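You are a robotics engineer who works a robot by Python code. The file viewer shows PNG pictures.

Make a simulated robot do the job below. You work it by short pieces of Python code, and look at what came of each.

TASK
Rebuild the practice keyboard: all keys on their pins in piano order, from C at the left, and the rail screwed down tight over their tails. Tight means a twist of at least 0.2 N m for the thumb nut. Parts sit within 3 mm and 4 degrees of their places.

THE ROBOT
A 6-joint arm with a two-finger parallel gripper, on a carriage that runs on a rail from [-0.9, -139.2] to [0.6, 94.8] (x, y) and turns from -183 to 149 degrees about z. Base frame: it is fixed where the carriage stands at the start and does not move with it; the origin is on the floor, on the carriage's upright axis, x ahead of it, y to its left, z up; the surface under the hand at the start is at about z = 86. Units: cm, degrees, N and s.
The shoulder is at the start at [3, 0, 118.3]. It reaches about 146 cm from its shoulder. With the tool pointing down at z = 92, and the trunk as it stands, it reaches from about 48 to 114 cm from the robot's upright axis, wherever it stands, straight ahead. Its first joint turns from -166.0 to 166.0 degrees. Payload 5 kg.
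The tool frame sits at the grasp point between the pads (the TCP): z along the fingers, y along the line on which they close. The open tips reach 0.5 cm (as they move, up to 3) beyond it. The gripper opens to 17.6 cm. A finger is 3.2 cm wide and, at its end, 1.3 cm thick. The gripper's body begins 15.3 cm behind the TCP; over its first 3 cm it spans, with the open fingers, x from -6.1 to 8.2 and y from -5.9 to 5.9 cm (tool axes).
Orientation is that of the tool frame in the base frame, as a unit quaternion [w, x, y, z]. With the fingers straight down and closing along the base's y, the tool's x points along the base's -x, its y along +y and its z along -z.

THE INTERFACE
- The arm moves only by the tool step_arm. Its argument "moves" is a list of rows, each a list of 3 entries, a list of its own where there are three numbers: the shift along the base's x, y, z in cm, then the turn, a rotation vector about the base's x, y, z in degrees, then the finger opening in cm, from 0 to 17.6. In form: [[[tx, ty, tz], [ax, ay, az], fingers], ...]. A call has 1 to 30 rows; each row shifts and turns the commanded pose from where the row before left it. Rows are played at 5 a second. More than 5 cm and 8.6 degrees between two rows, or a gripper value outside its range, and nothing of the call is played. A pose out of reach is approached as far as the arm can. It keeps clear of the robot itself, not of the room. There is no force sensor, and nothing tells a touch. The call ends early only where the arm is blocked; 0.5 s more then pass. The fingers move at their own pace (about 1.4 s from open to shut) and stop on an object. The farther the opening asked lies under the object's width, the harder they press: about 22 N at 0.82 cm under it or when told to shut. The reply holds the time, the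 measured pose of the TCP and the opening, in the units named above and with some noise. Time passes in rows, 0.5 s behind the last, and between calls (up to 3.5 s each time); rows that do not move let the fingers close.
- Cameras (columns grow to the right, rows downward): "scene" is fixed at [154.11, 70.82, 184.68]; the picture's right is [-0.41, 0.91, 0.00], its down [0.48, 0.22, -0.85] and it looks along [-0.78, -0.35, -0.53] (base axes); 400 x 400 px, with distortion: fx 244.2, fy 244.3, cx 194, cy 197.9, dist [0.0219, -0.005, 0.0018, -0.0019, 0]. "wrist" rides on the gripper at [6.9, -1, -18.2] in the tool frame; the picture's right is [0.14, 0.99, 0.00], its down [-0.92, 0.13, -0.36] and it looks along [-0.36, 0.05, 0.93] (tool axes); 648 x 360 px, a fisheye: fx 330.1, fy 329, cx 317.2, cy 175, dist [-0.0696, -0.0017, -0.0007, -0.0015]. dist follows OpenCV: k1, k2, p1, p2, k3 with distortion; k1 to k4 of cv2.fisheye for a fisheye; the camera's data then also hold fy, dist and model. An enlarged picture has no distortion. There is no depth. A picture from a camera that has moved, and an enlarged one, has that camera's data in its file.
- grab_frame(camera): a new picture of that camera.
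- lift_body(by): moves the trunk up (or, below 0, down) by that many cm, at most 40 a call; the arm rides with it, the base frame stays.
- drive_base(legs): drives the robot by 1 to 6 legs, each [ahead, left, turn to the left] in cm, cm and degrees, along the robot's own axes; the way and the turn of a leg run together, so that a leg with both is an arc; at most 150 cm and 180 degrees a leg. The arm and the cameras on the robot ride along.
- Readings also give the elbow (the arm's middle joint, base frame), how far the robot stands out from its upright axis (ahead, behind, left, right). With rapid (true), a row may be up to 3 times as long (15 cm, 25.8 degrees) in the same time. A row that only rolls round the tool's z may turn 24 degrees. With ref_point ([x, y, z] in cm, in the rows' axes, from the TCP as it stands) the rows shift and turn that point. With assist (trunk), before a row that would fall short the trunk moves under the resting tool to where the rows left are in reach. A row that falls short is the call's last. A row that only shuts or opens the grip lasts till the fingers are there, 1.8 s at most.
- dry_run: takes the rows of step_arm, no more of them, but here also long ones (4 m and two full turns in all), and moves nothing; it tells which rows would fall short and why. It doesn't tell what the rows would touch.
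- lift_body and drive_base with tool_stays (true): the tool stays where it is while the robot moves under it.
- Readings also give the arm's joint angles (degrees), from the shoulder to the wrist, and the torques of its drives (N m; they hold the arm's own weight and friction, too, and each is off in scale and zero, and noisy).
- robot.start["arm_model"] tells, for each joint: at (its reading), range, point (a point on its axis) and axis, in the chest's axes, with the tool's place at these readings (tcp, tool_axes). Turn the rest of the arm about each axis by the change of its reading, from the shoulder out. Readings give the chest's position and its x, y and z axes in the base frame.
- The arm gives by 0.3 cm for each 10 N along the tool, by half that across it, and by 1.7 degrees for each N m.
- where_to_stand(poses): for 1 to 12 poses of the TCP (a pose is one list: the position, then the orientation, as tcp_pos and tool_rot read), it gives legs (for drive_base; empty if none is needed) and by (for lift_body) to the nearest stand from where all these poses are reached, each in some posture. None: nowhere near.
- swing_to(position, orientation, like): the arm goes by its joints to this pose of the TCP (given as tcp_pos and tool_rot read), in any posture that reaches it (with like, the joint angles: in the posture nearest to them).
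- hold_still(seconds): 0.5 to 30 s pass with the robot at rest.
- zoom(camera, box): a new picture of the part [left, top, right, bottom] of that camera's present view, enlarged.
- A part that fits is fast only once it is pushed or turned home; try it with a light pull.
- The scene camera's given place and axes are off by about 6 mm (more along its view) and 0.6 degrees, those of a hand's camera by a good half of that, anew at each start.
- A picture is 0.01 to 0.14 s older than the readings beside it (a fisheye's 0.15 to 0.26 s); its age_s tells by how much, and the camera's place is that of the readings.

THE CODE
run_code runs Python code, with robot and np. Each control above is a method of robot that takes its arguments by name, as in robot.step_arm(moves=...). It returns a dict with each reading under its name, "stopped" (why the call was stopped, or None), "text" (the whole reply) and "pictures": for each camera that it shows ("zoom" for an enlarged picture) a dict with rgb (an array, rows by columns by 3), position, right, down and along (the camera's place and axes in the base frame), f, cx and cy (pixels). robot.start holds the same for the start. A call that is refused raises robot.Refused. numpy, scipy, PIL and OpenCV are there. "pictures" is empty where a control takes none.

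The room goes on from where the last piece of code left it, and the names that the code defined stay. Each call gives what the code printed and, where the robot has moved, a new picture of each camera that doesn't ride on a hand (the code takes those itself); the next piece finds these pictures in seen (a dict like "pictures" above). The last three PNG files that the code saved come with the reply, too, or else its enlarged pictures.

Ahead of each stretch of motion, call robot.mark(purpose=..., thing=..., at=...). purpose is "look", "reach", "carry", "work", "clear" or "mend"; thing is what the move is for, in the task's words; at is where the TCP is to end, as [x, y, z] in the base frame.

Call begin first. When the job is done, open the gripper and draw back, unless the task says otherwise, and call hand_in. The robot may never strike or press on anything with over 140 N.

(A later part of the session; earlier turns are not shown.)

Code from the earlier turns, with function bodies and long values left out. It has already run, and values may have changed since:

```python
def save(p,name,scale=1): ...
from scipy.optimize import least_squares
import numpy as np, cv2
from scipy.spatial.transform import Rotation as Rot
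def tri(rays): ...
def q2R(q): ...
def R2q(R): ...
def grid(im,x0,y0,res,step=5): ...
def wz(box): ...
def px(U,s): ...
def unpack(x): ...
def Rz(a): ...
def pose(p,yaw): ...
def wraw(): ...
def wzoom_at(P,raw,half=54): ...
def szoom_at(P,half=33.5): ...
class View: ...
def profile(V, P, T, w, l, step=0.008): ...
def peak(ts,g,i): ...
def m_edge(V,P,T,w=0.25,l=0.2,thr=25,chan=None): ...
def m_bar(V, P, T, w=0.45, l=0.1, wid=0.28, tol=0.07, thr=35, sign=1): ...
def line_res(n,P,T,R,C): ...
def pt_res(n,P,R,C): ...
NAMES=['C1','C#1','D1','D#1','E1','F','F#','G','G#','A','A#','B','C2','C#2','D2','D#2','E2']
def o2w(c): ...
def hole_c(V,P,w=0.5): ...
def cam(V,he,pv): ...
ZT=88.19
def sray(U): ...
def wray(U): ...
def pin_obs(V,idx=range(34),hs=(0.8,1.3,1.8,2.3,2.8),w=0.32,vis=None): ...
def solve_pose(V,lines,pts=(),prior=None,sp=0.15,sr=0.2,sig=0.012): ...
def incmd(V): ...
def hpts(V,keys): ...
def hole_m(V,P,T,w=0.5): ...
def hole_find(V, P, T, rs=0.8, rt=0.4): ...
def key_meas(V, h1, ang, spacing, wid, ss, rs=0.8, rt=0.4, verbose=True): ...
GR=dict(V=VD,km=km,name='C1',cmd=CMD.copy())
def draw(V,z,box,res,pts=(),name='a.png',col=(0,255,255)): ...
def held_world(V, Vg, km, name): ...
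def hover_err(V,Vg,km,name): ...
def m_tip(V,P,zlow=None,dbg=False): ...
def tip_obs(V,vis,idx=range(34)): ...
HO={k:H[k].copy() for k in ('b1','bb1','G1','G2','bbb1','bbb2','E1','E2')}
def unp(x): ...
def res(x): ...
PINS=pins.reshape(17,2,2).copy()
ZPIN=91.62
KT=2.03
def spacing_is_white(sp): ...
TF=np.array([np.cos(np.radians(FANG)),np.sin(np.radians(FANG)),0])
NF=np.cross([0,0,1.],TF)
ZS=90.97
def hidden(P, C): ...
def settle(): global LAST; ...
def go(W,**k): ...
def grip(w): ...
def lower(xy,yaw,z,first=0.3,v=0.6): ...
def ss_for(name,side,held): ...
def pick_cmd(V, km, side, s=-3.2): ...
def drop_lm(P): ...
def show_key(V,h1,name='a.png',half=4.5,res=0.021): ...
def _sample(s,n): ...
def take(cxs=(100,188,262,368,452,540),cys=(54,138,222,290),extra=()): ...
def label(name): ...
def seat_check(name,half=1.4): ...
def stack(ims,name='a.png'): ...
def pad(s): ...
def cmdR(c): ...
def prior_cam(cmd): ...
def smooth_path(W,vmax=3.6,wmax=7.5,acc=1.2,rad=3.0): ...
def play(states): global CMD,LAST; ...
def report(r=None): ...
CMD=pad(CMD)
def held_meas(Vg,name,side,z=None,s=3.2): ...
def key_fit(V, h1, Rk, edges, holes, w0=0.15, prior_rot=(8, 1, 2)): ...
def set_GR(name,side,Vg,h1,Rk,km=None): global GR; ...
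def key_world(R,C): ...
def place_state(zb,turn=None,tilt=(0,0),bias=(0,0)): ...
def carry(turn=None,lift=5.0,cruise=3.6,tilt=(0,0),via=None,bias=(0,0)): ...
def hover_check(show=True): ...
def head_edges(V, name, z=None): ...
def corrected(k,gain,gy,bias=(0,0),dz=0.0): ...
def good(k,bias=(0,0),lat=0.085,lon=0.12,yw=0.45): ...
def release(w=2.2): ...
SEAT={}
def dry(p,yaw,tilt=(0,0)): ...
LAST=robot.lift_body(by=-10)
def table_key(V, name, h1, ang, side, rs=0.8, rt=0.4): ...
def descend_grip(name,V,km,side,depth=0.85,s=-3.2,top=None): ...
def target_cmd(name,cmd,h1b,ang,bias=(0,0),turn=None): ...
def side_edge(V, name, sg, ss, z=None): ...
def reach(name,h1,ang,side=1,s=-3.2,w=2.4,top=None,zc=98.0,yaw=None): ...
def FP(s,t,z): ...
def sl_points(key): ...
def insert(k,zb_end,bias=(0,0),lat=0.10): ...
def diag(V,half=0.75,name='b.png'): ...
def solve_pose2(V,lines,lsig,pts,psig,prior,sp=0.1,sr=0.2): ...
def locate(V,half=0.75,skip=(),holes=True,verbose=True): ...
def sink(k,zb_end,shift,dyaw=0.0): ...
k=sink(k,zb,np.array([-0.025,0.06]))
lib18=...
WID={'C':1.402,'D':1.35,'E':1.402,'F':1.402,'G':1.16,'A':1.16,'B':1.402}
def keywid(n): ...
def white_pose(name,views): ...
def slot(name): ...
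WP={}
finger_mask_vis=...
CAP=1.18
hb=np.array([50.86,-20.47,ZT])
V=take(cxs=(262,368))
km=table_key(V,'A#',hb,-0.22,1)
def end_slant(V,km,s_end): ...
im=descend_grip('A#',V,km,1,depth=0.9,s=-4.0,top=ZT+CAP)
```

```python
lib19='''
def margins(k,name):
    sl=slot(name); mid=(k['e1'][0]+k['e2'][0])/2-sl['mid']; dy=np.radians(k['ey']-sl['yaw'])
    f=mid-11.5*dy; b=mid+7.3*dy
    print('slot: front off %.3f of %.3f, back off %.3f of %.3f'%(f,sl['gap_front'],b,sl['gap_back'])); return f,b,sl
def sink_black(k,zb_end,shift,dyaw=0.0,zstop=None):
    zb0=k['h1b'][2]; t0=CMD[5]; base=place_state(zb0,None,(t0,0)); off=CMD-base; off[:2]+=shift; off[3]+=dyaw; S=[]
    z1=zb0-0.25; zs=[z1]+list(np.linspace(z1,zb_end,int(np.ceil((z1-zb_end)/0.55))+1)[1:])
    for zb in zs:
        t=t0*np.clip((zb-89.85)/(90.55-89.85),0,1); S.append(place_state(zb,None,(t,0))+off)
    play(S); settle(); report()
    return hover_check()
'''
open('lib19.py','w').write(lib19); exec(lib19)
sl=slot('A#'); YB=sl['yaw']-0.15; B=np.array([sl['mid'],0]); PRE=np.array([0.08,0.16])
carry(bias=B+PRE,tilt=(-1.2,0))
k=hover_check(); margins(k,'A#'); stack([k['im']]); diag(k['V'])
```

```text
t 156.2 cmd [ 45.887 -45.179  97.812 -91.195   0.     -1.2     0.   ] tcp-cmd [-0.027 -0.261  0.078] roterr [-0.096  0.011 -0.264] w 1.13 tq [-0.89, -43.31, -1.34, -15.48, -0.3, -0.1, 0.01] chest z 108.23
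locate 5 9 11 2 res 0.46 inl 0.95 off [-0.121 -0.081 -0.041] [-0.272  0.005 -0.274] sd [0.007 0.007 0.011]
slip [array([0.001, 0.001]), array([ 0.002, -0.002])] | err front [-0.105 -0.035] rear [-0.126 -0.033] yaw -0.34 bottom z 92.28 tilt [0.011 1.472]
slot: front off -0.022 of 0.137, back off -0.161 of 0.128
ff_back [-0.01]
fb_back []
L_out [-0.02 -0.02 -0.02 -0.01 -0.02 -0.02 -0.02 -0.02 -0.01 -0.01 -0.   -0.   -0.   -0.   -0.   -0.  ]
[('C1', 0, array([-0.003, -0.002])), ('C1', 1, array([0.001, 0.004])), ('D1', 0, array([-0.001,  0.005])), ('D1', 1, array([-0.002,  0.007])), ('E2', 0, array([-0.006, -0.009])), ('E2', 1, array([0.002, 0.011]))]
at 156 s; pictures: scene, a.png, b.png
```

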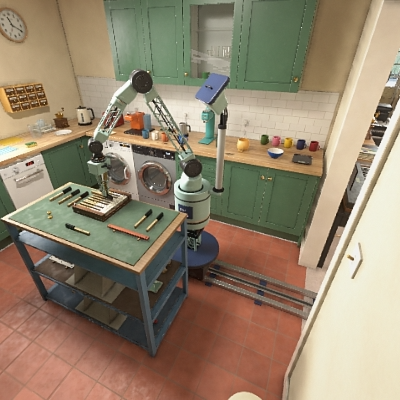

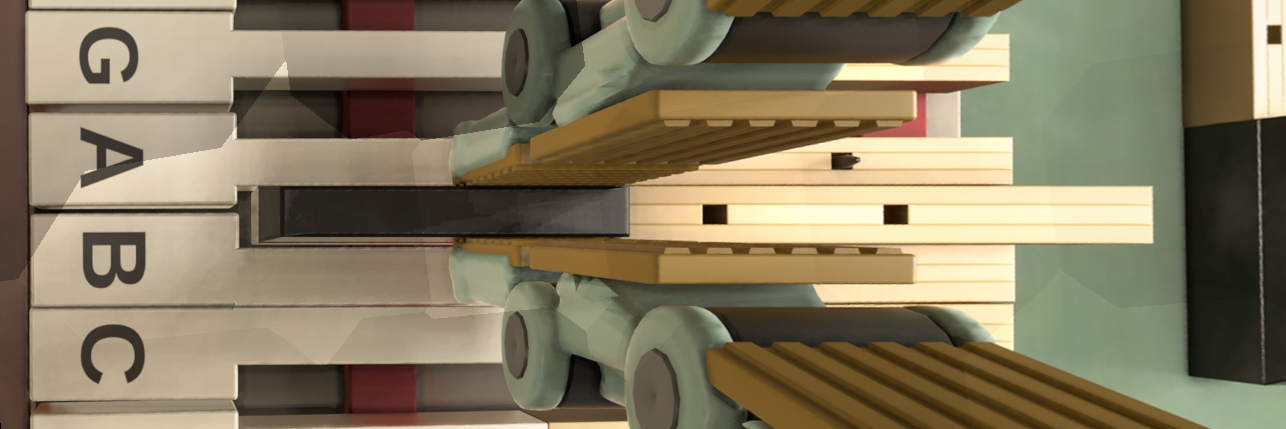

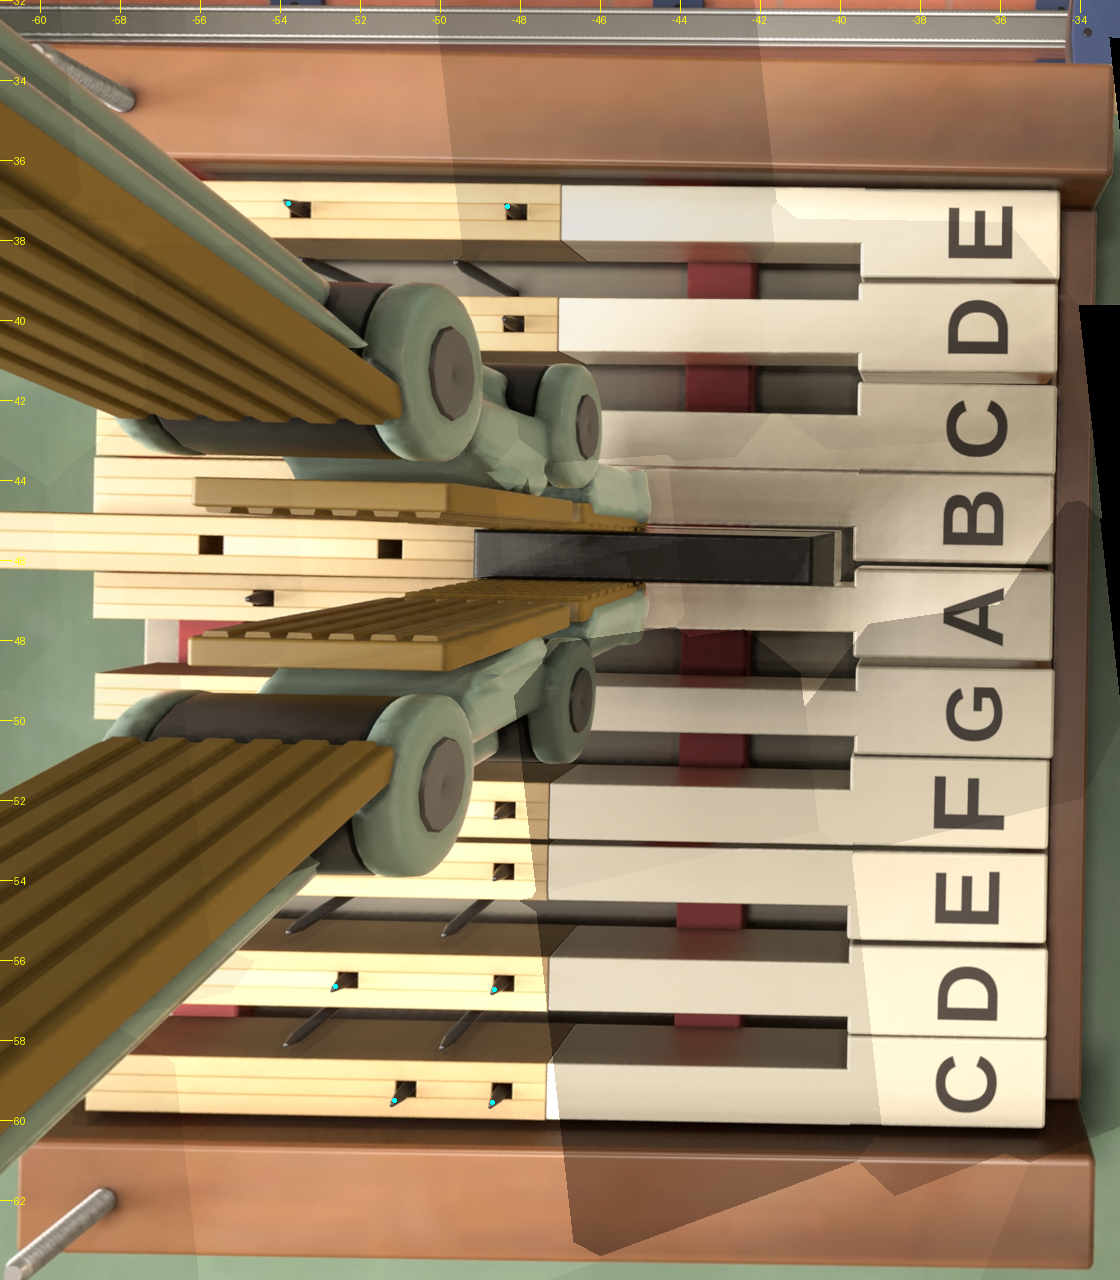

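```python
k=sink_black(k,89.04,np.array([0.08,0.03]),0.12); margins(k,'A#'); stack([k['im']])
save(szoom_at([46,-46,92],18),'s.png',2)
```

```text
t 158.5 cmd [ 45.967 -45.266  94.653 -91.075   0.      0.      0.   ] tcp-cmd [-0.177 -0.164  0.177] roterr [-0.083 -0.242  0.185] w 1.13 tq [0.04, -44.25, -1.1, -12.57, -0.31, -0.1, 0.0] chest z 108.23
locate 3 9 10 2 res 0.48 inl 0.97 off [-0.219 -0.094 -0.043] [-0.276 -0.199  0.075] sd [0.006 0.007 0.011]
slip [array([ 0.011, -0.003]), array([ 0.012, -0.006])] | err front [ 0.04  -0.018] rear [ 0.05  -0.018] yaw 0.13 bottom z 89.04 tilt [-0.199  0.276]
slot: front off 0.044 of 0.137, back off 0.058 of 0.128
at 158 s; pictures: scene, a.png, s.png
```

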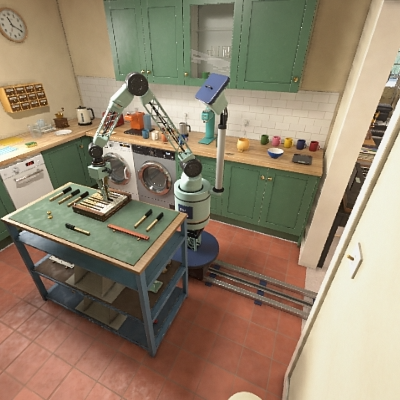

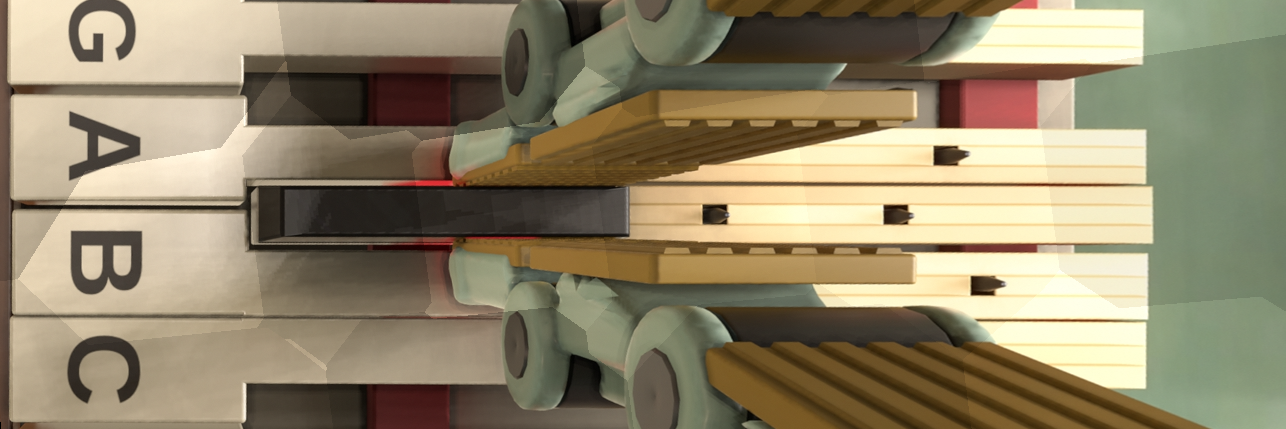

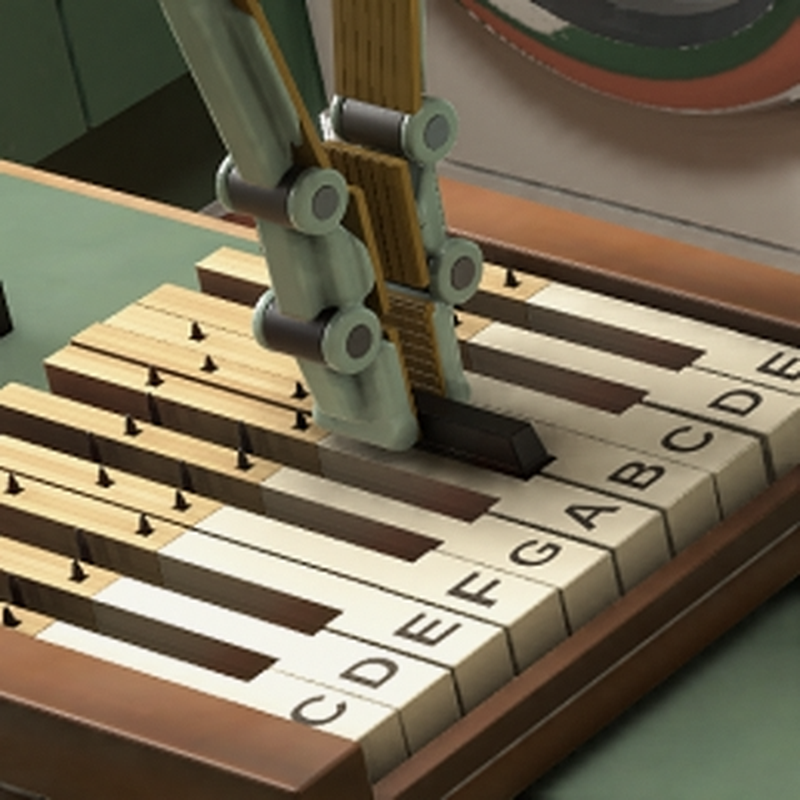

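```python
def fetch_black(name,hb,ang=-0.3,depth=0.9,pre=(0.08,0.15),side=1,turn=None,pitch=-1.2,**kw):
    global YB,B
    reach(name,hb,ang,side=side,s=-4.0,w=2.2,top=ZT+CAP,zc=99)
    V=take(cxs=(262,368))
    km=table_key(V,name,hb,ang,side)
    assert km['inl']>0.8 and abs(km['sp']-3.8)<0.08
    im=descend_grip(name,V,km,side,depth=depth,s=-4.0,top=ZT+CAP)
    if side>0:
        roll=end_slant(GR['V'],GR['km'],9.2); print('roll',roll); assert abs(roll)<1.6
    assert 1.0<LAST['gripper_width']<1.3 and abs(GR['depth']-depth)<0.18
    sl=slot(name); YB=sl['yaw']; B=np.array([sl['mid'],0])
    carry(bias=B+pre,tilt=(pitch,0),turn=turn,**kw)
    k=hover_check(); margins(k,name); return im,k
V,im0=release(2.0)
im,k=fetch_black('C#2',np.array([50.85,-11.55,ZT])); stack([im0,im,k['im']])
```

```text
t 159.5 cmd [ 45.967 -45.266  94.653 -91.075   2.      0.      0.   ] tcp-cmd [-0.177 -0.164  0.177] roterr [-0.083 -0.242  0.185] w 2.01 tq [-0.7, -44.9, -1.19, -12.47, -0.2, 0.14, -0.21] chest z 108.23
locate 4 9 9 2 res 0.57 inl 1.00 off [-0.199 -0.08  -0.043] [-0.311 -0.161  0.055] sd [0.005 0.009 0.015]
t 163.5 cmd [ 46.85  -11.529  94.35   -0.59    2.2     0.      0.   ] tcp-cmd [-0.07  -0.171  0.06 ] roterr [ 0.001  0.115 -0.098] w 2.2 tq [0.73, -30.27, -1.18, -9.32, -0.08, 0.09, 0.16] chest z 108.23
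camera z corr 0.006
key h1 [ 50.929 -11.572  88.19 ] ang -0.28 wid 1.206 sp 3.803 ends [-9.579  9.2  ] n 40 inl 1.00
pick corr [ 0.089 -0.018] 0.01995248353819079 z 91.78900315178507
t 166.0 cmd [ 46.939 -11.547  91.789  -0.57    0.      0.      0.   ] tcp-cmd [-0.189 -0.263  0.101] roterr [ 0.001  0.115 -0.117] w 1.11 tq [1.35, -32.85, -1.17, -9.45, -0.15, -0.04, 0.23] chest z 108.23
camera z corr -0.015
key h1 [ 50.935 -11.573  88.19 ] ang -0.63 wid 1.202 sp 3.792 ends [-9.573  9.2  ] n 40 inl 0.95
depth 0.91 lateral in hand 0.024 along 4.01
roll 0.6946010352934335
t 170.0 cmd [ 41.568 -45.113  97.805 -90.683   0.     -1.2     0.   ] tcp-cmd [-0.218 -0.297  0.125] roterr [-0.259  0.011  0.196] w 1.11 tq [0.34, -40.32, 0.12, -13.83, -0.52, -0.08, 0.24] chest z 108.23
locate 1 8 10 2 res 0.30 inl 1.00 off [-0.304 -0.076 -0.099] [-0.374 -0.047  0.107] sd [0.013 0.024 0.047]
slip [array([0.   , 0.012]), array([0.   , 0.018])] | err front [-0.175 -0.077] rear [-0.151 -0.076] yaw 0.35 bottom z 92.25 tilt [-0.049  1.573]
slot: front off -0.201 of 0.163, back off -0.166 of 0.045
at 170 s; pictures: scene, a.png
```

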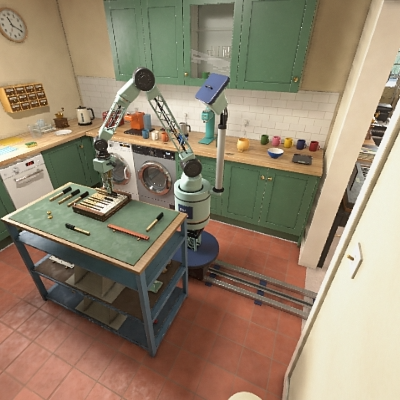

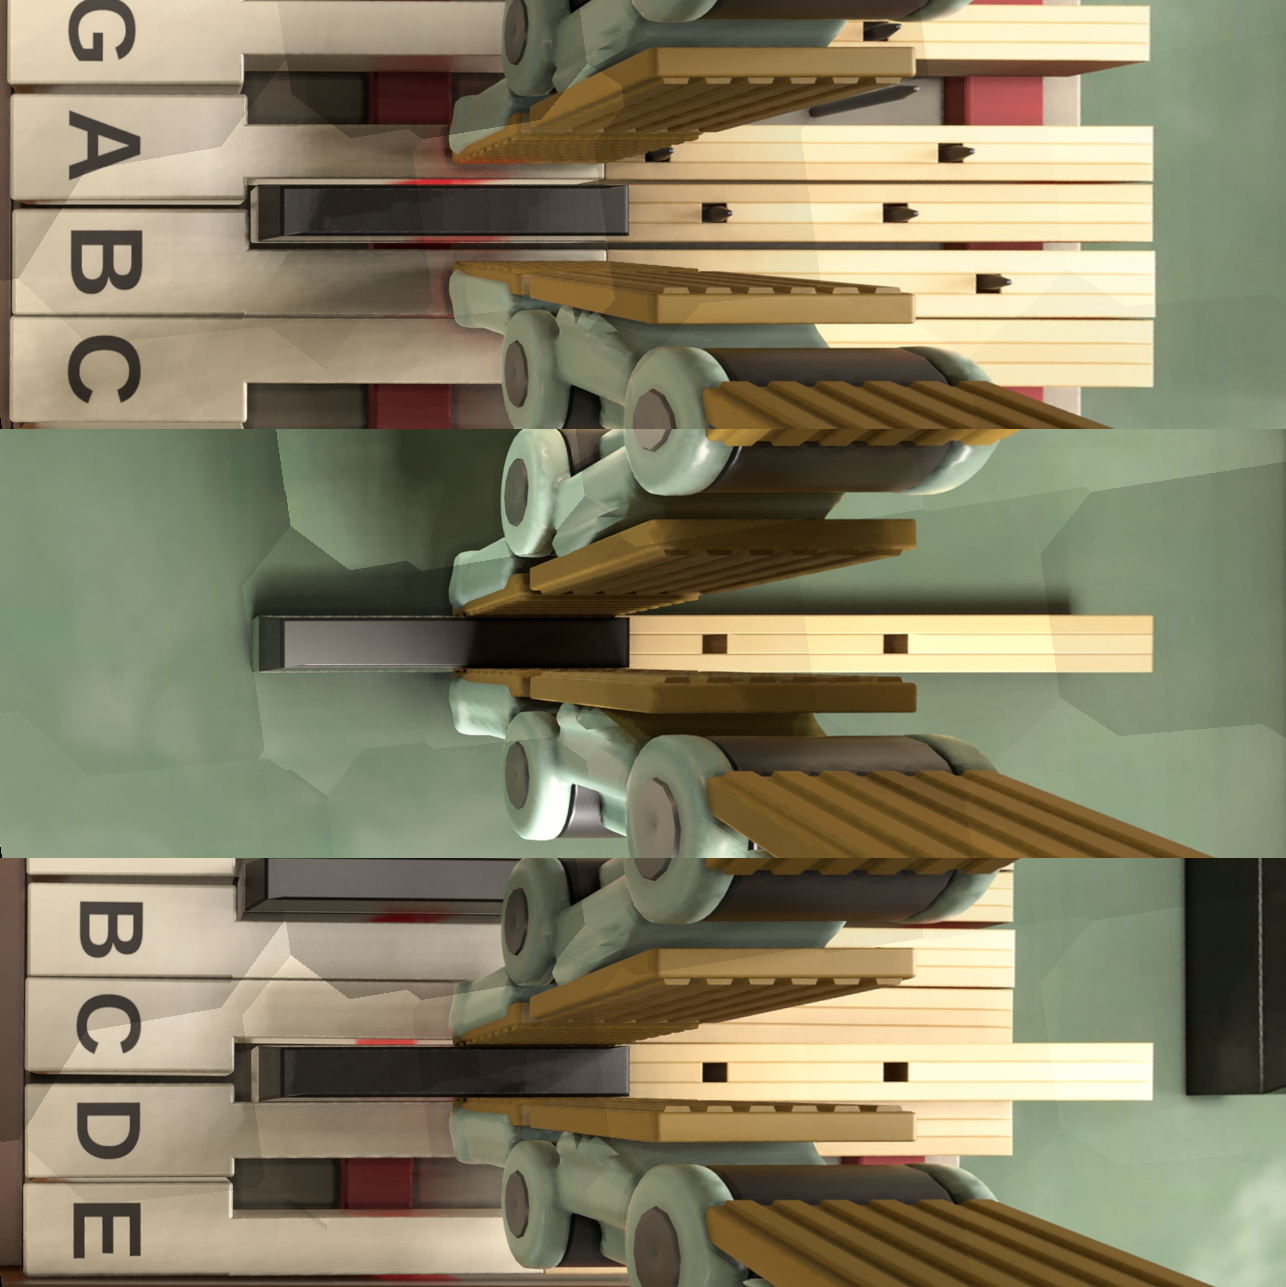

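```python
src=open('lib17.py').read()
src=src[src.index('def locate'):].replace("        Hs=[]\n","""        ns=len(L)
        if it>0:
            for n in WP:
                i=NAMES.index(n); o=np.r_[PINS[i,0],ZS]
                for sg,j in((1,i-1),(-1,i+1)):
                    if not(0<=j<17) or '#' not in NAMES[j] or NAMES[j] in PLACED: continue
                    for s in(-8,-6.5,-5,-3,1.5,4,7,9.5):
                        P=o+TF*s+NF*(sg*keywid(n)/2+WP[n][0]+WP[n][1]*s)
                        if infront(P) and fv(P) and not hidden(P+[0,0,.2],V.C):
                            m=m_edge(V,P,TF,w=0.12,l=0.2,thr=20)
                            if m is not None: L.append((P,TF,m))
        Hs=[]
""").replace("[0.01]*nl+[0.03]*(len(L)-nl)","[0.01]*nl+[0.03]*(ns-nl)+[0.025]*(len(L)-ns)")
open('lib20.py','w').write(src); exec(src)
k=hover_check(); margins(k,'C#2')
play([corrected(k,0.85,0.0,B,-0.33)]); settle(); report(); k=hover_check(); margins(k,'C#2'); stack([k['im']])
```

```text
locate 1 64 6 2 res 0.38 inl 0.99 off [-0.252 -0.073 -0.137] [-0.432  0.002  0.108] sd [0.01  0.031 0.037]
slip [array([0.   , 0.012]), array([0.   , 0.018])] | err front [-0.142 -0.098] rear [-0.118 -0.097] yaw 0.35 bottom z 92.22 tilt [-0.001  1.632]
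slot: front off -0.169 of 0.163, back off -0.133 of 0.045
t 170.9 cmd [ 41.693 -45.031  97.475 -90.683   0.     -1.2     0.   ] tcp-cmd [-0.163 -0.279  0.075] roterr [-0.178 -0.072  0.035] w 1.11 tq [-1.13, -39.17, -0.77, -14.11, -0.29, -0.06, -0.11] chest z 108.23
locate 0 63 10 2 res 0.34 inl 0.99 off [-0.227 -0.072 -0.139] [-0.416 -0.071  0.092] sd [0.009 0.018 0.032]
slip [array([0.   , 0.013]), array([0.   , 0.019])] | err front [ 0.035 -0.008] rear [ 0.057 -0.006] yaw 0.33 bottom z 91.89 tilt [-0.073  1.615]
slot: front off 0.011 of 0.163, back off 0.040 of 0.045
at 171 s; pictures: scene, a.png
```

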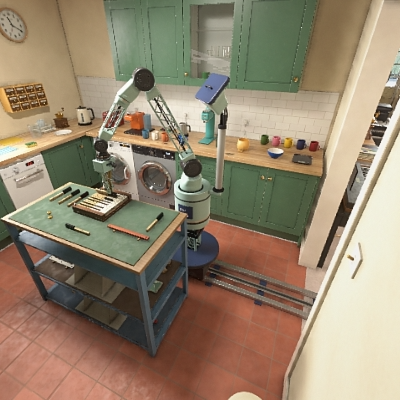

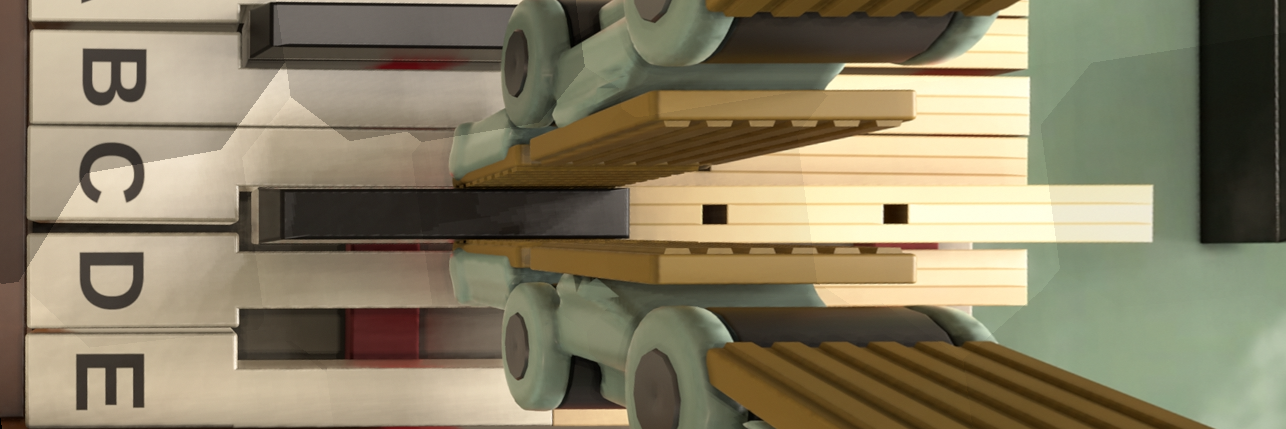

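```python
k=sink_black(k,89.04,np.array([-0.035,0.0])); margins(k,'C#2'); stack([k['im']])
```

```text
t 172.9 cmd [ 41.658 -45.147  94.714 -90.683   0.      0.      0.   ] tcp-cmd [-0.168 -0.233  0.066] roterr [-0.082 -0.081 -0.127] w 1.11 tq [-0.07, -42.88, -1.19, -11.54, -0.01, -0.24, -0.2] chest z 108.23
locate 2 65 11 1 res 0.24 inl 0.99 off [-0.217 -0.182 -0.123] [-0.197 -0.215 -0.125] sd [0.005 0.012 0.017]
slip [array([0.013, 0.004]), array([0.016, 0.004])] | err front [ 0.026 -0.032] rear [ 0.035 -0.032] yaw 0.12 bottom z 89.01 tilt [-0.215  0.197]
slot: front off 0.039 of 0.163, back off -0.002 of 0.045
at 173 s; pictures: scene, a.png
```

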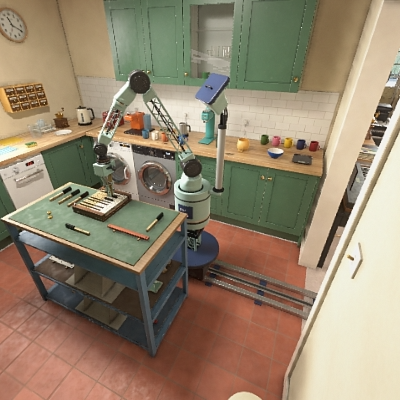

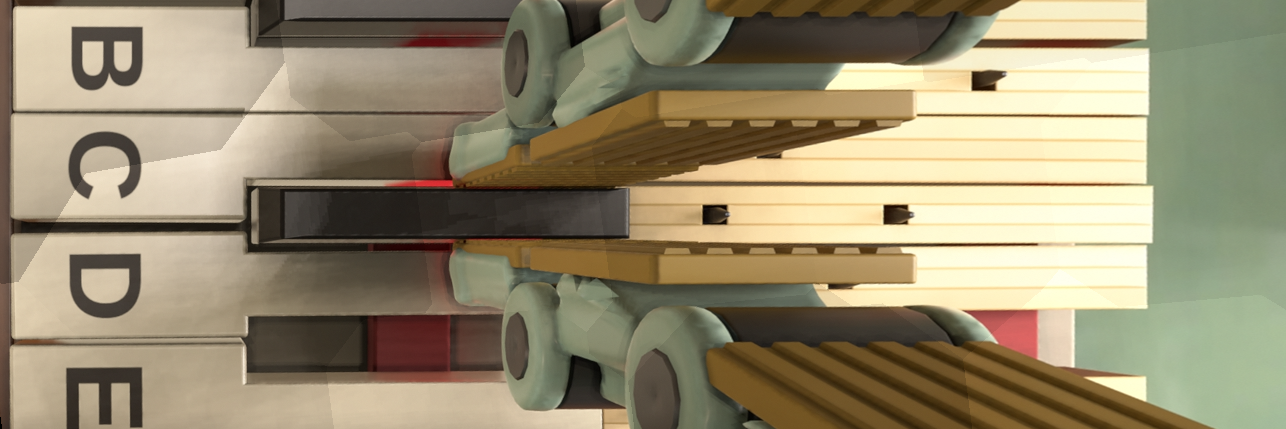

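```python
V,im0=release(2.0)
im,k=fetch_black('D#2',np.array([50.95,-2.78,ZT]),depth=0.7,pre=(0.14,0.21)); stack([im0,im,k['im']])
```

```text
t 174.2 cmd [ 41.658 -45.147  94.714 -90.683   2.      0.      0.   ] tcp-cmd [-0.178 -0.233  0.066] roterr [-0.082 -0.081 -0.127] w 2.0 tq [0.15, -42.24, -2.57, -12.44, -0.28, 0.06, 0.08] chest z 108.23
locate 2 61 11 1 res 0.23 inl 0.99 off [-0.214 -0.139 -0.123] [-0.268 -0.209 -0.17 ] sd [0.005 0.009 0.015]
t 178.3 cmd [46.95  -2.759 94.35  -0.59   2.2    0.     0.   ] tcp-cmd [-0.1   -0.321  0.13 ] roterr [ 0.228 -0.23  -0.212] w 2.21 tq [0.14, -30.51, -1.59, -9.46, -0.36, -0.01, 0.03] chest z 108.23
camera z corr 0.128
key h1 [51.002 -2.73  88.19 ] ang -0.07 wid 1.217 sp 3.807 ends [-9.601  9.2  ] n 40 inl 1.00
pick corr [0.062 0.04 ] 0.22796802572835873 z 91.86713594167942
t 180.7 cmd [47.012 -2.719 91.867 -0.362  0.     0.     0.   ] tcp-cmd [-0.162 -0.161  0.073] roterr [ 0.229 -0.115  0.133] w 1.14 tq [-0.6, -32.15, -1.35, -7.75, -0.29, -0.07, 0.11] chest z 108.23
camera z corr -0.106
key h1 [51.005 -2.725 88.19 ] ang -0.33 wid 1.207 sp 3.798 ends [-9.598  9.2  ] n 40 inl 0.95
depth 0.81 lateral in hand 0.023 along 4.00
roll 0.3252939947717325
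t 184.8 cmd [ 38.841 -45.008  97.914 -90.446   0.     -1.2     0.   ] tcp-cmd [-0.051 -0.322  0.036] roterr [-0.096  0.168  0.12 ] w 1.14 tq [-0.42, -37.86, -1.5, -14.12, -0.12, 0.19, -0.09] chest z 108.23
locate 2 60 1 0 res 0.60 inl 0.97 off [-0.693 -0.678 -1.839] [-0.081 -2.719  0.241] sd [0.012 0.043 0.045]
slip [array([0.001, 0.007]), array([0.001, 0.009])] | err front [ 0.605 -0.496] rear [ 0.654 -0.495] yaw 0.75 bottom z 90.51 tilt [-2.722  1.276]
slot: front off 0.582 of 0.107, back off 0.642 of 0.119
at 185 s; pictures: scene, a.png
```

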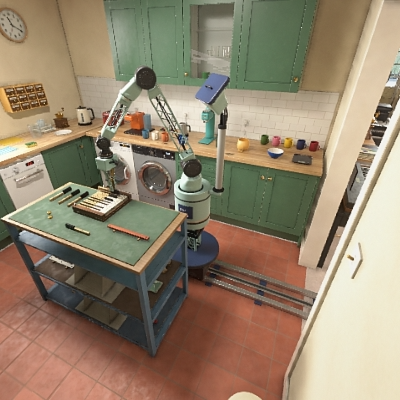

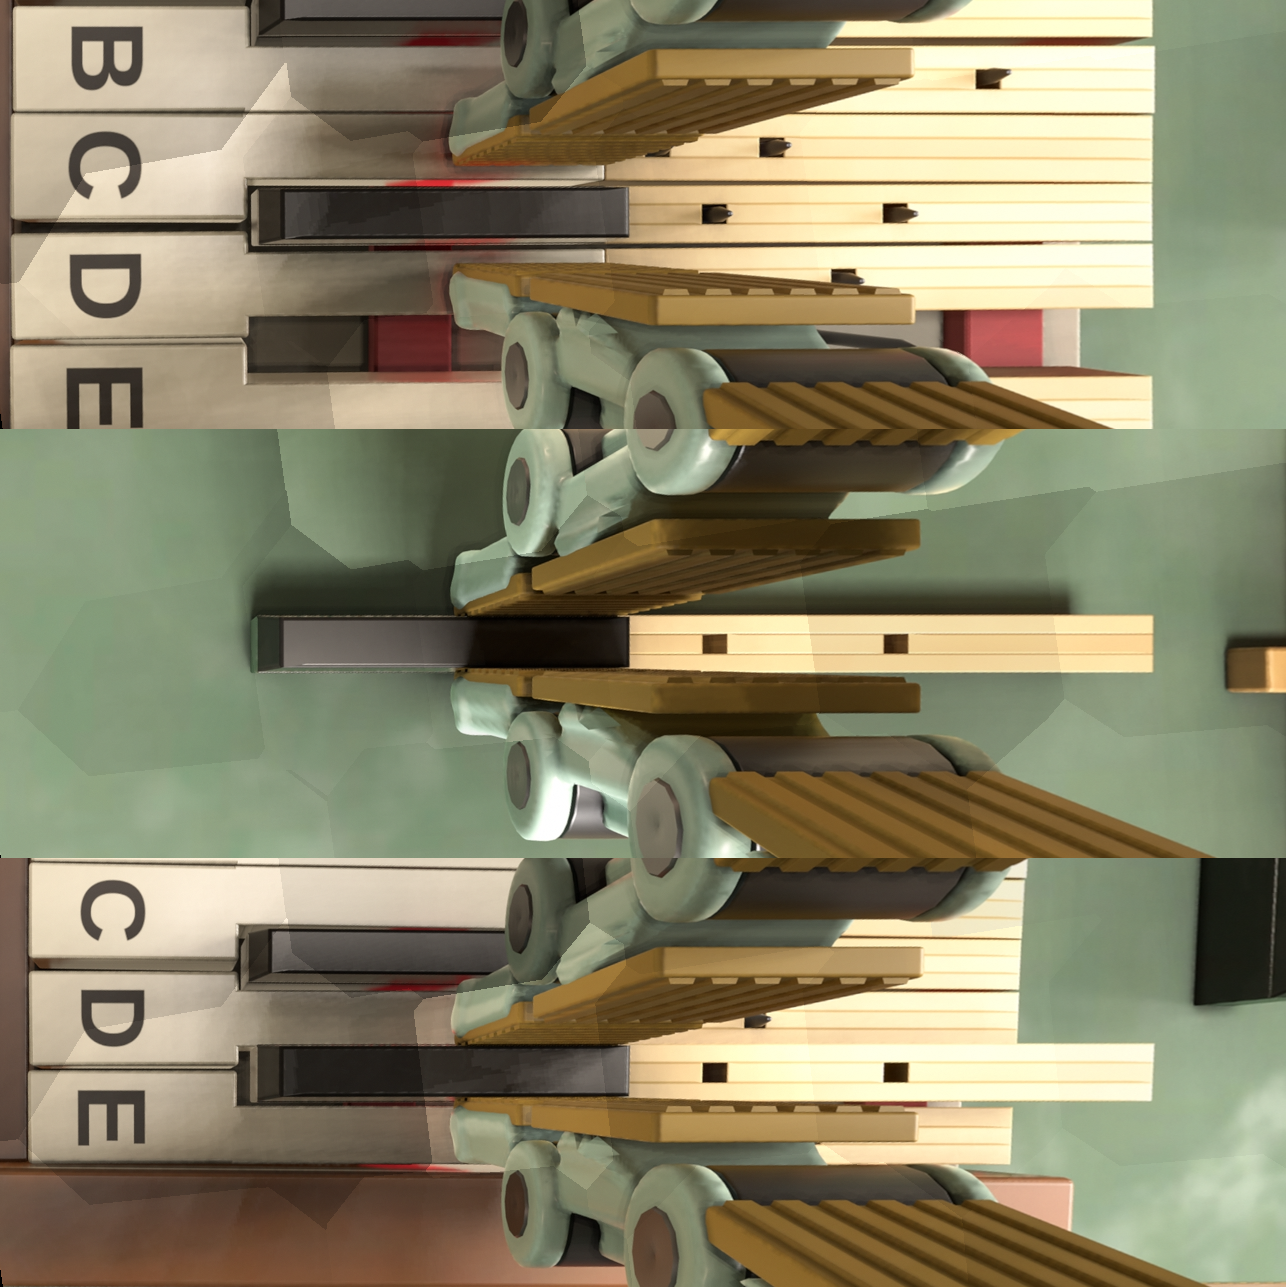

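```python
lib21='''
def solve_pose2(V,lines,lsig,pts,psig,prior,sp=0.13,sr=0.22,wide=1.0):
    R0_,C0_=prior
    LP=np.array([o[0] for o in lines]).reshape(-1,3);LT=np.array([o[1] for o in lines],float).reshape(-1,3);Ln=np.array([o[2] for o in lines]).reshape(-1,2)
    PP=np.array([o[0] for o in pts]).reshape(-1,3);Pn=np.array([o[1] for o in pts]).reshape(-1,2)
    lsig=np.array(lsig);psig=np.array(psig)
    def d(x):
        R=Rot.from_rotvec(x[:3]).as_matrix()@R0_; C=C0_+x[3:]
        return np.concatenate([(pt_res(Pn,PP,R,C)/psig[:,None]).ravel(),line_res(Ln,LP,LT,R,C)/lsig])
    x=np.r_[Rot.from_matrix(V.R@R0_.T).as_rotvec(),V.C-C0_]
    for c in (12,6,3,2,1.5,1.5):
        w=1/np.sqrt(1+(d(x)/c)**2)
        s=least_squares(lambda x:np.r_[x[:3]/np.radians(sr),x[3:]/sp,w*d(x)],x,x_scale=[.002]*3+[.05]*3,max_nfev=5); x=s.x
    V.R=Rot.from_rotvec(x[:3]).as_matrix()@R0_; V.C=C0_+x[3:]; V.cov=np.linalg.inv(s.jac.T@s.jac)
    r=np.abs(d(x)); return np.median(r),np.mean(r<3)
'''
open('lib21.py','w').write(lib21); exec(lib21)
k=hover_check(); margins(k,'D#2'); diag(k['V'])
```

```text
locate 0 66 11 1 res 0.25 inl 0.99 off [-0.098 -0.165 -0.094] [-0.237  0.145  0.034] sd [0.012 0.021 0.041]
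slip [array([0.001, 0.007]), array([0.001, 0.009])] | err front [-0.018 -0.052] rear [ 0.021 -0.051] yaw 0.60 bottom z 92.22 tilt [0.144 1.437]
slot: front off -0.017 of 0.107, back off -0.004 of 0.119
ff_back []
fb_back []
L_out [ 0.   -0.    0.    0.    0.   -0.    0.   -0.    0.   -0.   -0.   -0.   -0.   -0.   -0.01 -0.01]
[('C1', 0, array([-0.02 ,  0.005])), ('C1', 1, array([-0.014,  0.013])), ('D1', 0, array([ 0.007, -0.003])), ('D1', 1, array([ 0.008, -0.005])), ('E1', 0, array([ 0.013, -0.013])), ('E1', 1, array([ 0.003, -0.003])), ('F', 0, array([ 0.01 , -0.006])), ('F', 1, array([ 0.004, -0.002])), ('G', 0, array([0.008, 0.004])), ('G', 1, array([-0.001,  0.001]))]
at 185 s; pictures: b.png
```

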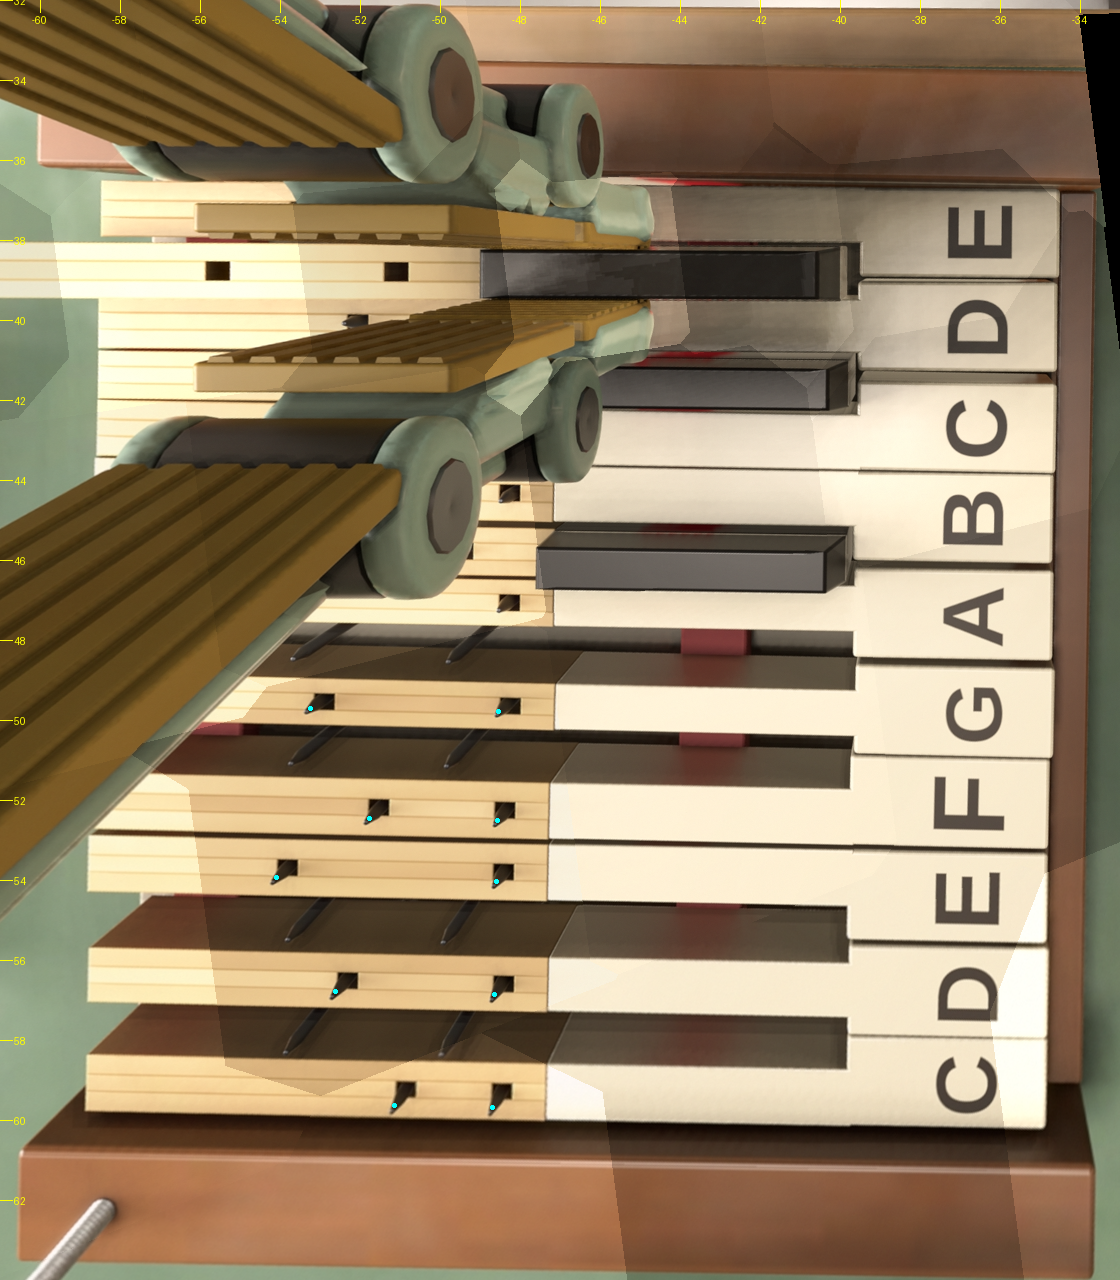

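```python
def sink_black(k,zb_end,shift,dyaw=0.0):
    zb0=k['h1b'][2]; t0=CMD[5]; base=place_state(zb0,None,(t0,0)); off=CMD-base; off[:2]+=shift; off[3]+=dyaw; S=[]
    z1=zb0-0.25; zs=[z1]+list(np.linspace(z1,zb_end,int(np.ceil((z1-zb_end)/0.55))+1)[1:]); zl=max(89.85,zb_end)
    for zb in zs:
        t=t0*np.clip((zb-zl)/(90.55-zl),0,1); S.append(place_state(zb,None,(t,0))+off)
    play(S); settle(); report()
    return hover_check()
zb=ZS+CAP+0.2+GR['depth']-CAP-KT
k=sink_black(k,zb,np.array([0.01,0.04])); margins(k,'D#2'); stack([k['im']])
assert k['slip']<0.04 and max(np.abs(np.r_[k['e1'],k['e2']]))<0.13 and abs(k['h1b'][2]-zb)<0.2
V,im=release(2.0); stack([k['im'],im])
```

```text
t 186.7 cmd [ 38.851 -45.087  95.723 -90.446   0.      0.      0.   ] tcp-cmd [-0.141 -0.283  0.157] roterr [-0.243 -0.08  -0.04 ] w 1.14 tq [-0.6, -40.17, -1.29, -12.13, -0.4, 0.07, 0.3] chest z 108.23
locate 0 66 12 1 res 0.23 inl 0.99 off [-0.179 -0.144 -0.106] [-0.331 -0.112 -0.017] sd [0.009 0.015 0.025]
slip [array([0.   , 0.005]), array([0.001, 0.005])] | err front [ 0.006 -0.032] rear [ 0.042 -0.032] yaw 0.55 bottom z 89.95 tilt [-0.112  0.331]
slot: front off 0.017 of 0.107, back off 0.011 of 0.119
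t 187.9 cmd [ 38.851 -45.087  95.723 -90.446   2.      0.      0.   ] tcp-cmd [-0.141 -0.283  0.157] roterr [-0.243 -0.08  -0.04 ] w 2.0 tq [-0.08, -38.44, -2.24, -12.66, -0.18, -0.12, 0.06] chest z 108.23
locate 0 64 13 1 res 0.21 inl 0.99 off [-0.184 -0.132 -0.111] [-0.345 -0.124 -0.025] sd [0.006 0.011 0.017]
at 188 s; pictures: scene, a.png
```

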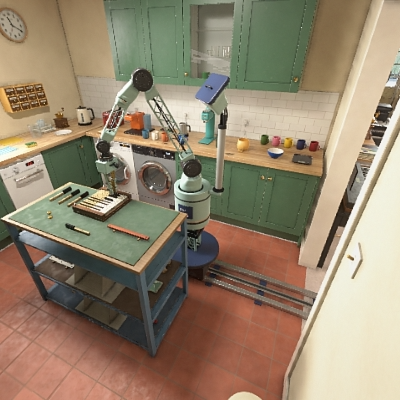

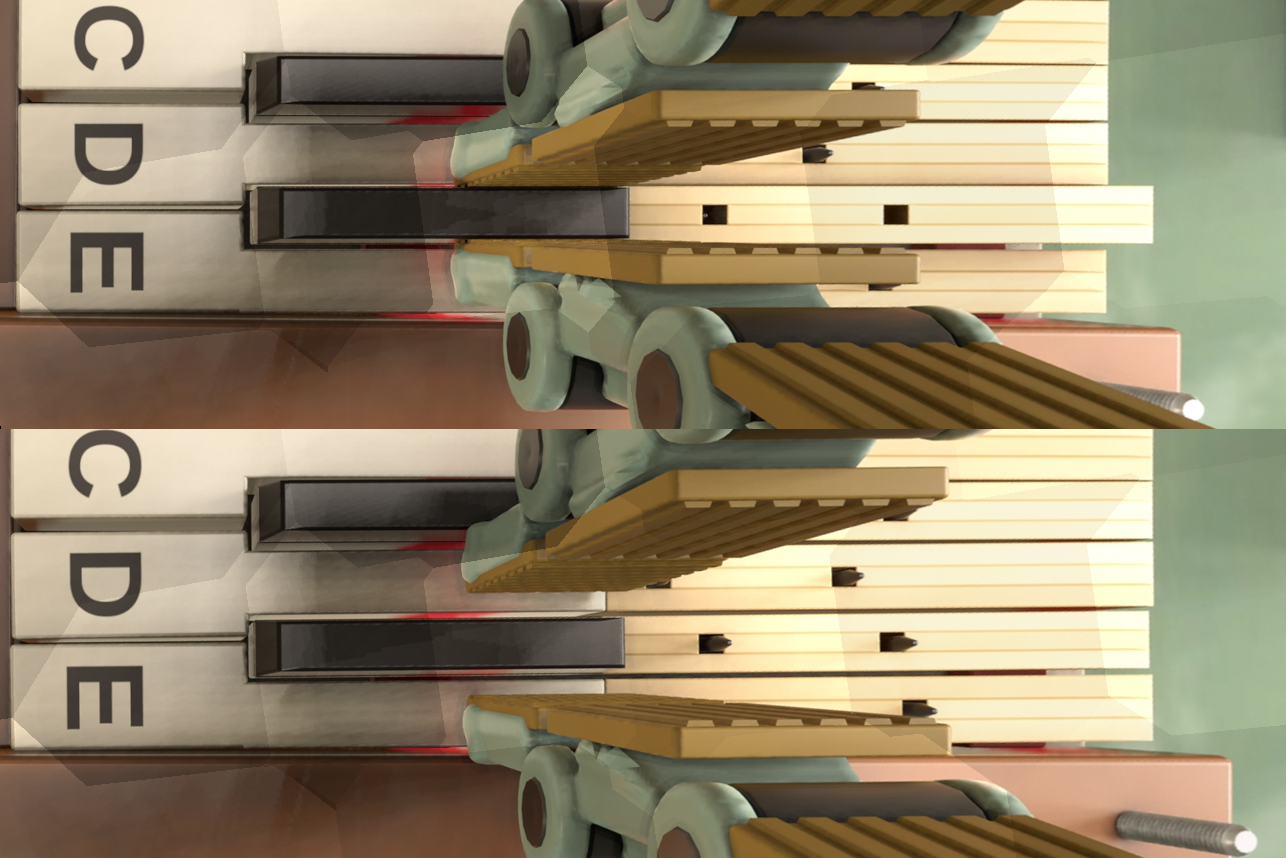

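```python
im,k=fetch_black('F#',HO['b1']+[0.1,0.15,0],depth=0.9,pre=(0.07,0.16),lift=6.0); stack([im,k['im']])
```

```text
t 191.7 cmd [ 46.474 -68.219  94.35   -0.59    2.2     0.      0.   ] tcp-cmd [-0.184 -0.221  0.03 ] roterr [-0.229  0.116 -0.098] w 2.19 tq [-1.5, -57.53, -1.17, -17.39, -0.17, -0.08, 0.15] chest z 108.23
camera z corr 0.024
key h1 [ 50.517 -68.124  88.19 ] ang -0.11 wid 1.205 sp 3.804 ends [-9.577  9.2  ] n 40 inl 1.00
pick corr [0.053 0.109] 0.18924898231557563 z 91.77144586731015
t 194.3 cmd [ 46.527 -68.11   91.771  -0.401   0.      0.      0.   ] tcp-cmd [-0.177 -0.39  -0.011] roterr [-0.229  0.115  0.172] w 1.14 tq [-0.07, -59.89, -1.39, -15.29, -0.32, 0.05, 0.15] chest z 108.23
camera z corr -0.072
key h1 [ 50.543 -68.148  88.19 ] ang -0.39 wid 1.226 sp 3.794 ends [-9.574  9.2  ] n 40 inl 0.91
depth 0.97 lateral in hand -0.004 along 4.03
roll -0.5637915010926338
t 198.3 cmd [ 51.013 -45.255  97.748 -91.203   0.     -1.2     0.   ] tcp-cmd [-0.103 -0.095  0.042] roterr [-0.013  0.257  0.066] w 1.14 tq [-0.4, -45.65, -1.19, -14.36, -0.17, -0.03, 0.16] chest z 108.23
locate 1 29 13 2 res 0.28 inl 0.95 off [-0.072 -0.09  -0.205] [-0.215  0.264  0.059] sd [0.005 0.006 0.007]
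slip [array([0.007, 0.011]), array([0.006, 0.012])] | err front [-0.077 -0.017] rear [-0.087 -0.016] yaw -0.15 bottom z 92.11 tilt [0.262 1.415]
slot: front off -0.109 of 0.061, back off -0.087 of 0.061
at 198 s; pictures: scene, a.png
```

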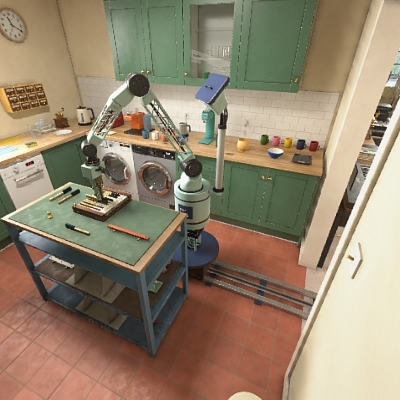

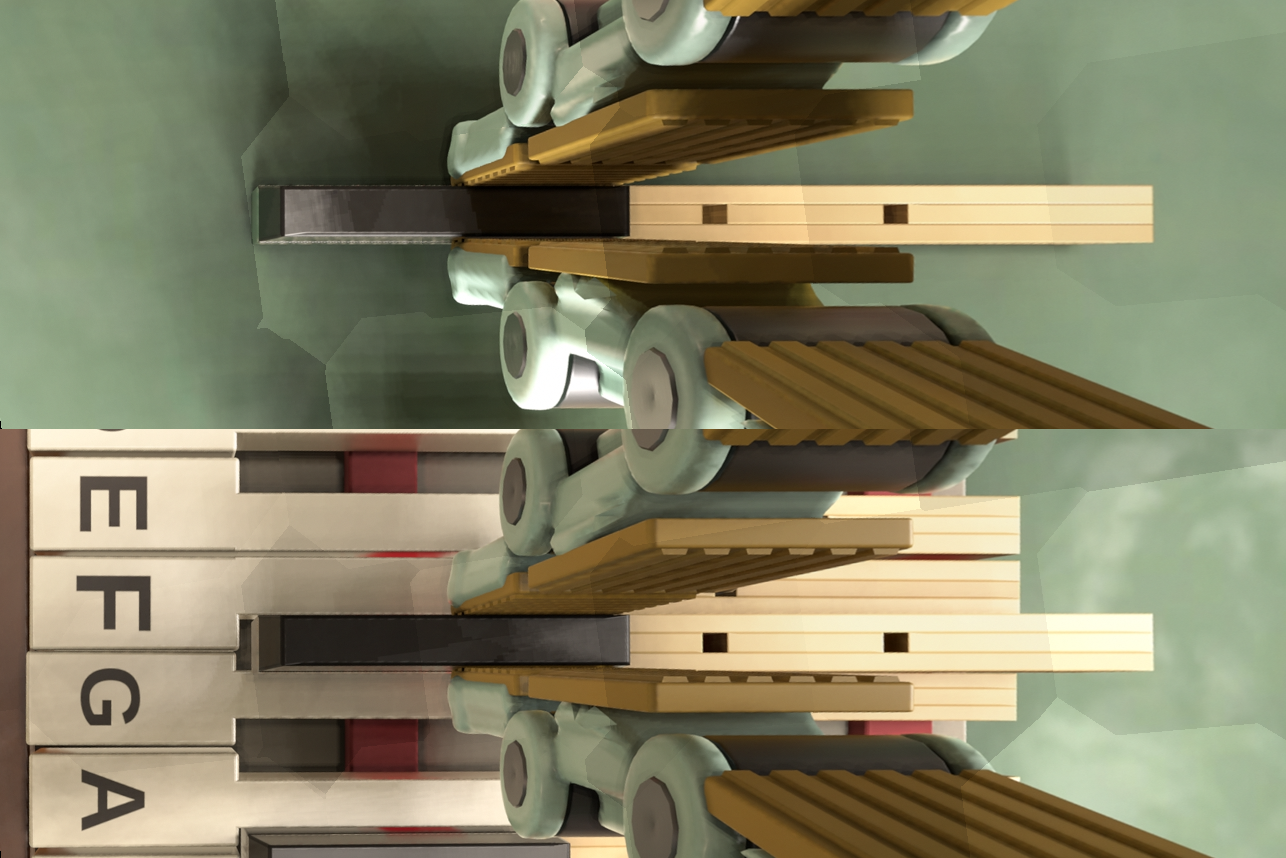

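```python
def black_in(k,name,zb,tol=0.035):
    f,b,sl=margins(k,name)
    for it in range(3):
        m=min(sl['gap_front'],sl['gap_back'])
        if abs(f)<max(tol,m-0.035) and abs(k['e1'][1])<0.11 and abs(k['e1'][0])<0.11 and abs(k['e2'][0])<0.11: break
        c=CMD.copy(); c[0]-=0.85*(0.7*f+0.3*b); c[1]-=0.85*k['e1'][1]; c[2]+=min(0,max(-0.3,ZPIN+0.2-k['h1b'][2]))
        if abs(k['ey']-sl['yaw'])>0.35: c[3]-=0.4*(k['ey']-sl['yaw'])
        play([c]); settle(); report(); k=hover_check(False); f,b,sl=margins(k,name)
    else: raise RuntimeError('not aligned')
    k=sink_black(k,zb,-0.6*np.array([0.7*f+0.3*b,k['e1'][1]])); margins(k,name)
    k['ok']=k['slip']<0.04 and max(np.abs(np.r_[k['e1'],k['e2']]))<0.14 and abs(k['h1b'][2]-zb)<0.17
    return k
k=black_in(k,'F#',89.04); stack([k['im']]); print(k['ok'])
```

```text
slot: front off -0.109 of 0.061, back off -0.087 of 0.061
t 199.3 cmd [ 51.1   -45.24   97.462 -91.203   0.     -1.2     0.   ] tcp-cmd [-0.12  -0.26  -0.062] roterr [-0.013  0.257  0.066] w 1.14 tq [-1.07, -46.77, -1.31, -14.62, -0.34, 0.14, 0.24] chest z 108.23
locate 0 29 12 2 res 0.27 inl 0.96 off [-0.029 -0.145 -0.132] [-0.24   0.271  0.087] sd [0.005 0.006 0.007]
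slip [array([0.007, 0.011]), array([0.006, 0.012])] | err front [ 0.056 -0.067] rear [ 0.048 -0.066] yaw -0.12 bottom z 91.90 tilt [0.269 1.44 ]
slot: front off 0.019 of 0.061, back off 0.050 of 0.061
t 201.4 cmd [ 51.084 -45.315  94.689 -91.203   0.      0.      0.   ] tcp-cmd [-0.124 -0.315  0.101] roterr [-0.241  0.246  0.069] w 1.14 tq [0.17, -48.82, -2.3, -13.23, -0.38, -0.01, 0.06] chest z 108.23
locate 1 27 12 2 res 0.27 inl 0.98 off [-0.079 -0.18  -0.16 ] [-0.375  0.153  0.058] sd [0.003 0.005 0.007]
slip [array([0.007, 0.009]), array([0.006, 0.01 ])] | err front [ 0.03  -0.119] rear [ 0.02  -0.118] yaw -0.16 bottom z 89.04 tilt [0.153 0.375]
slot: front off -0.001 of 0.061, back off 0.019 of 0.061
True
at 201 s; pictures: scene, a.png
```

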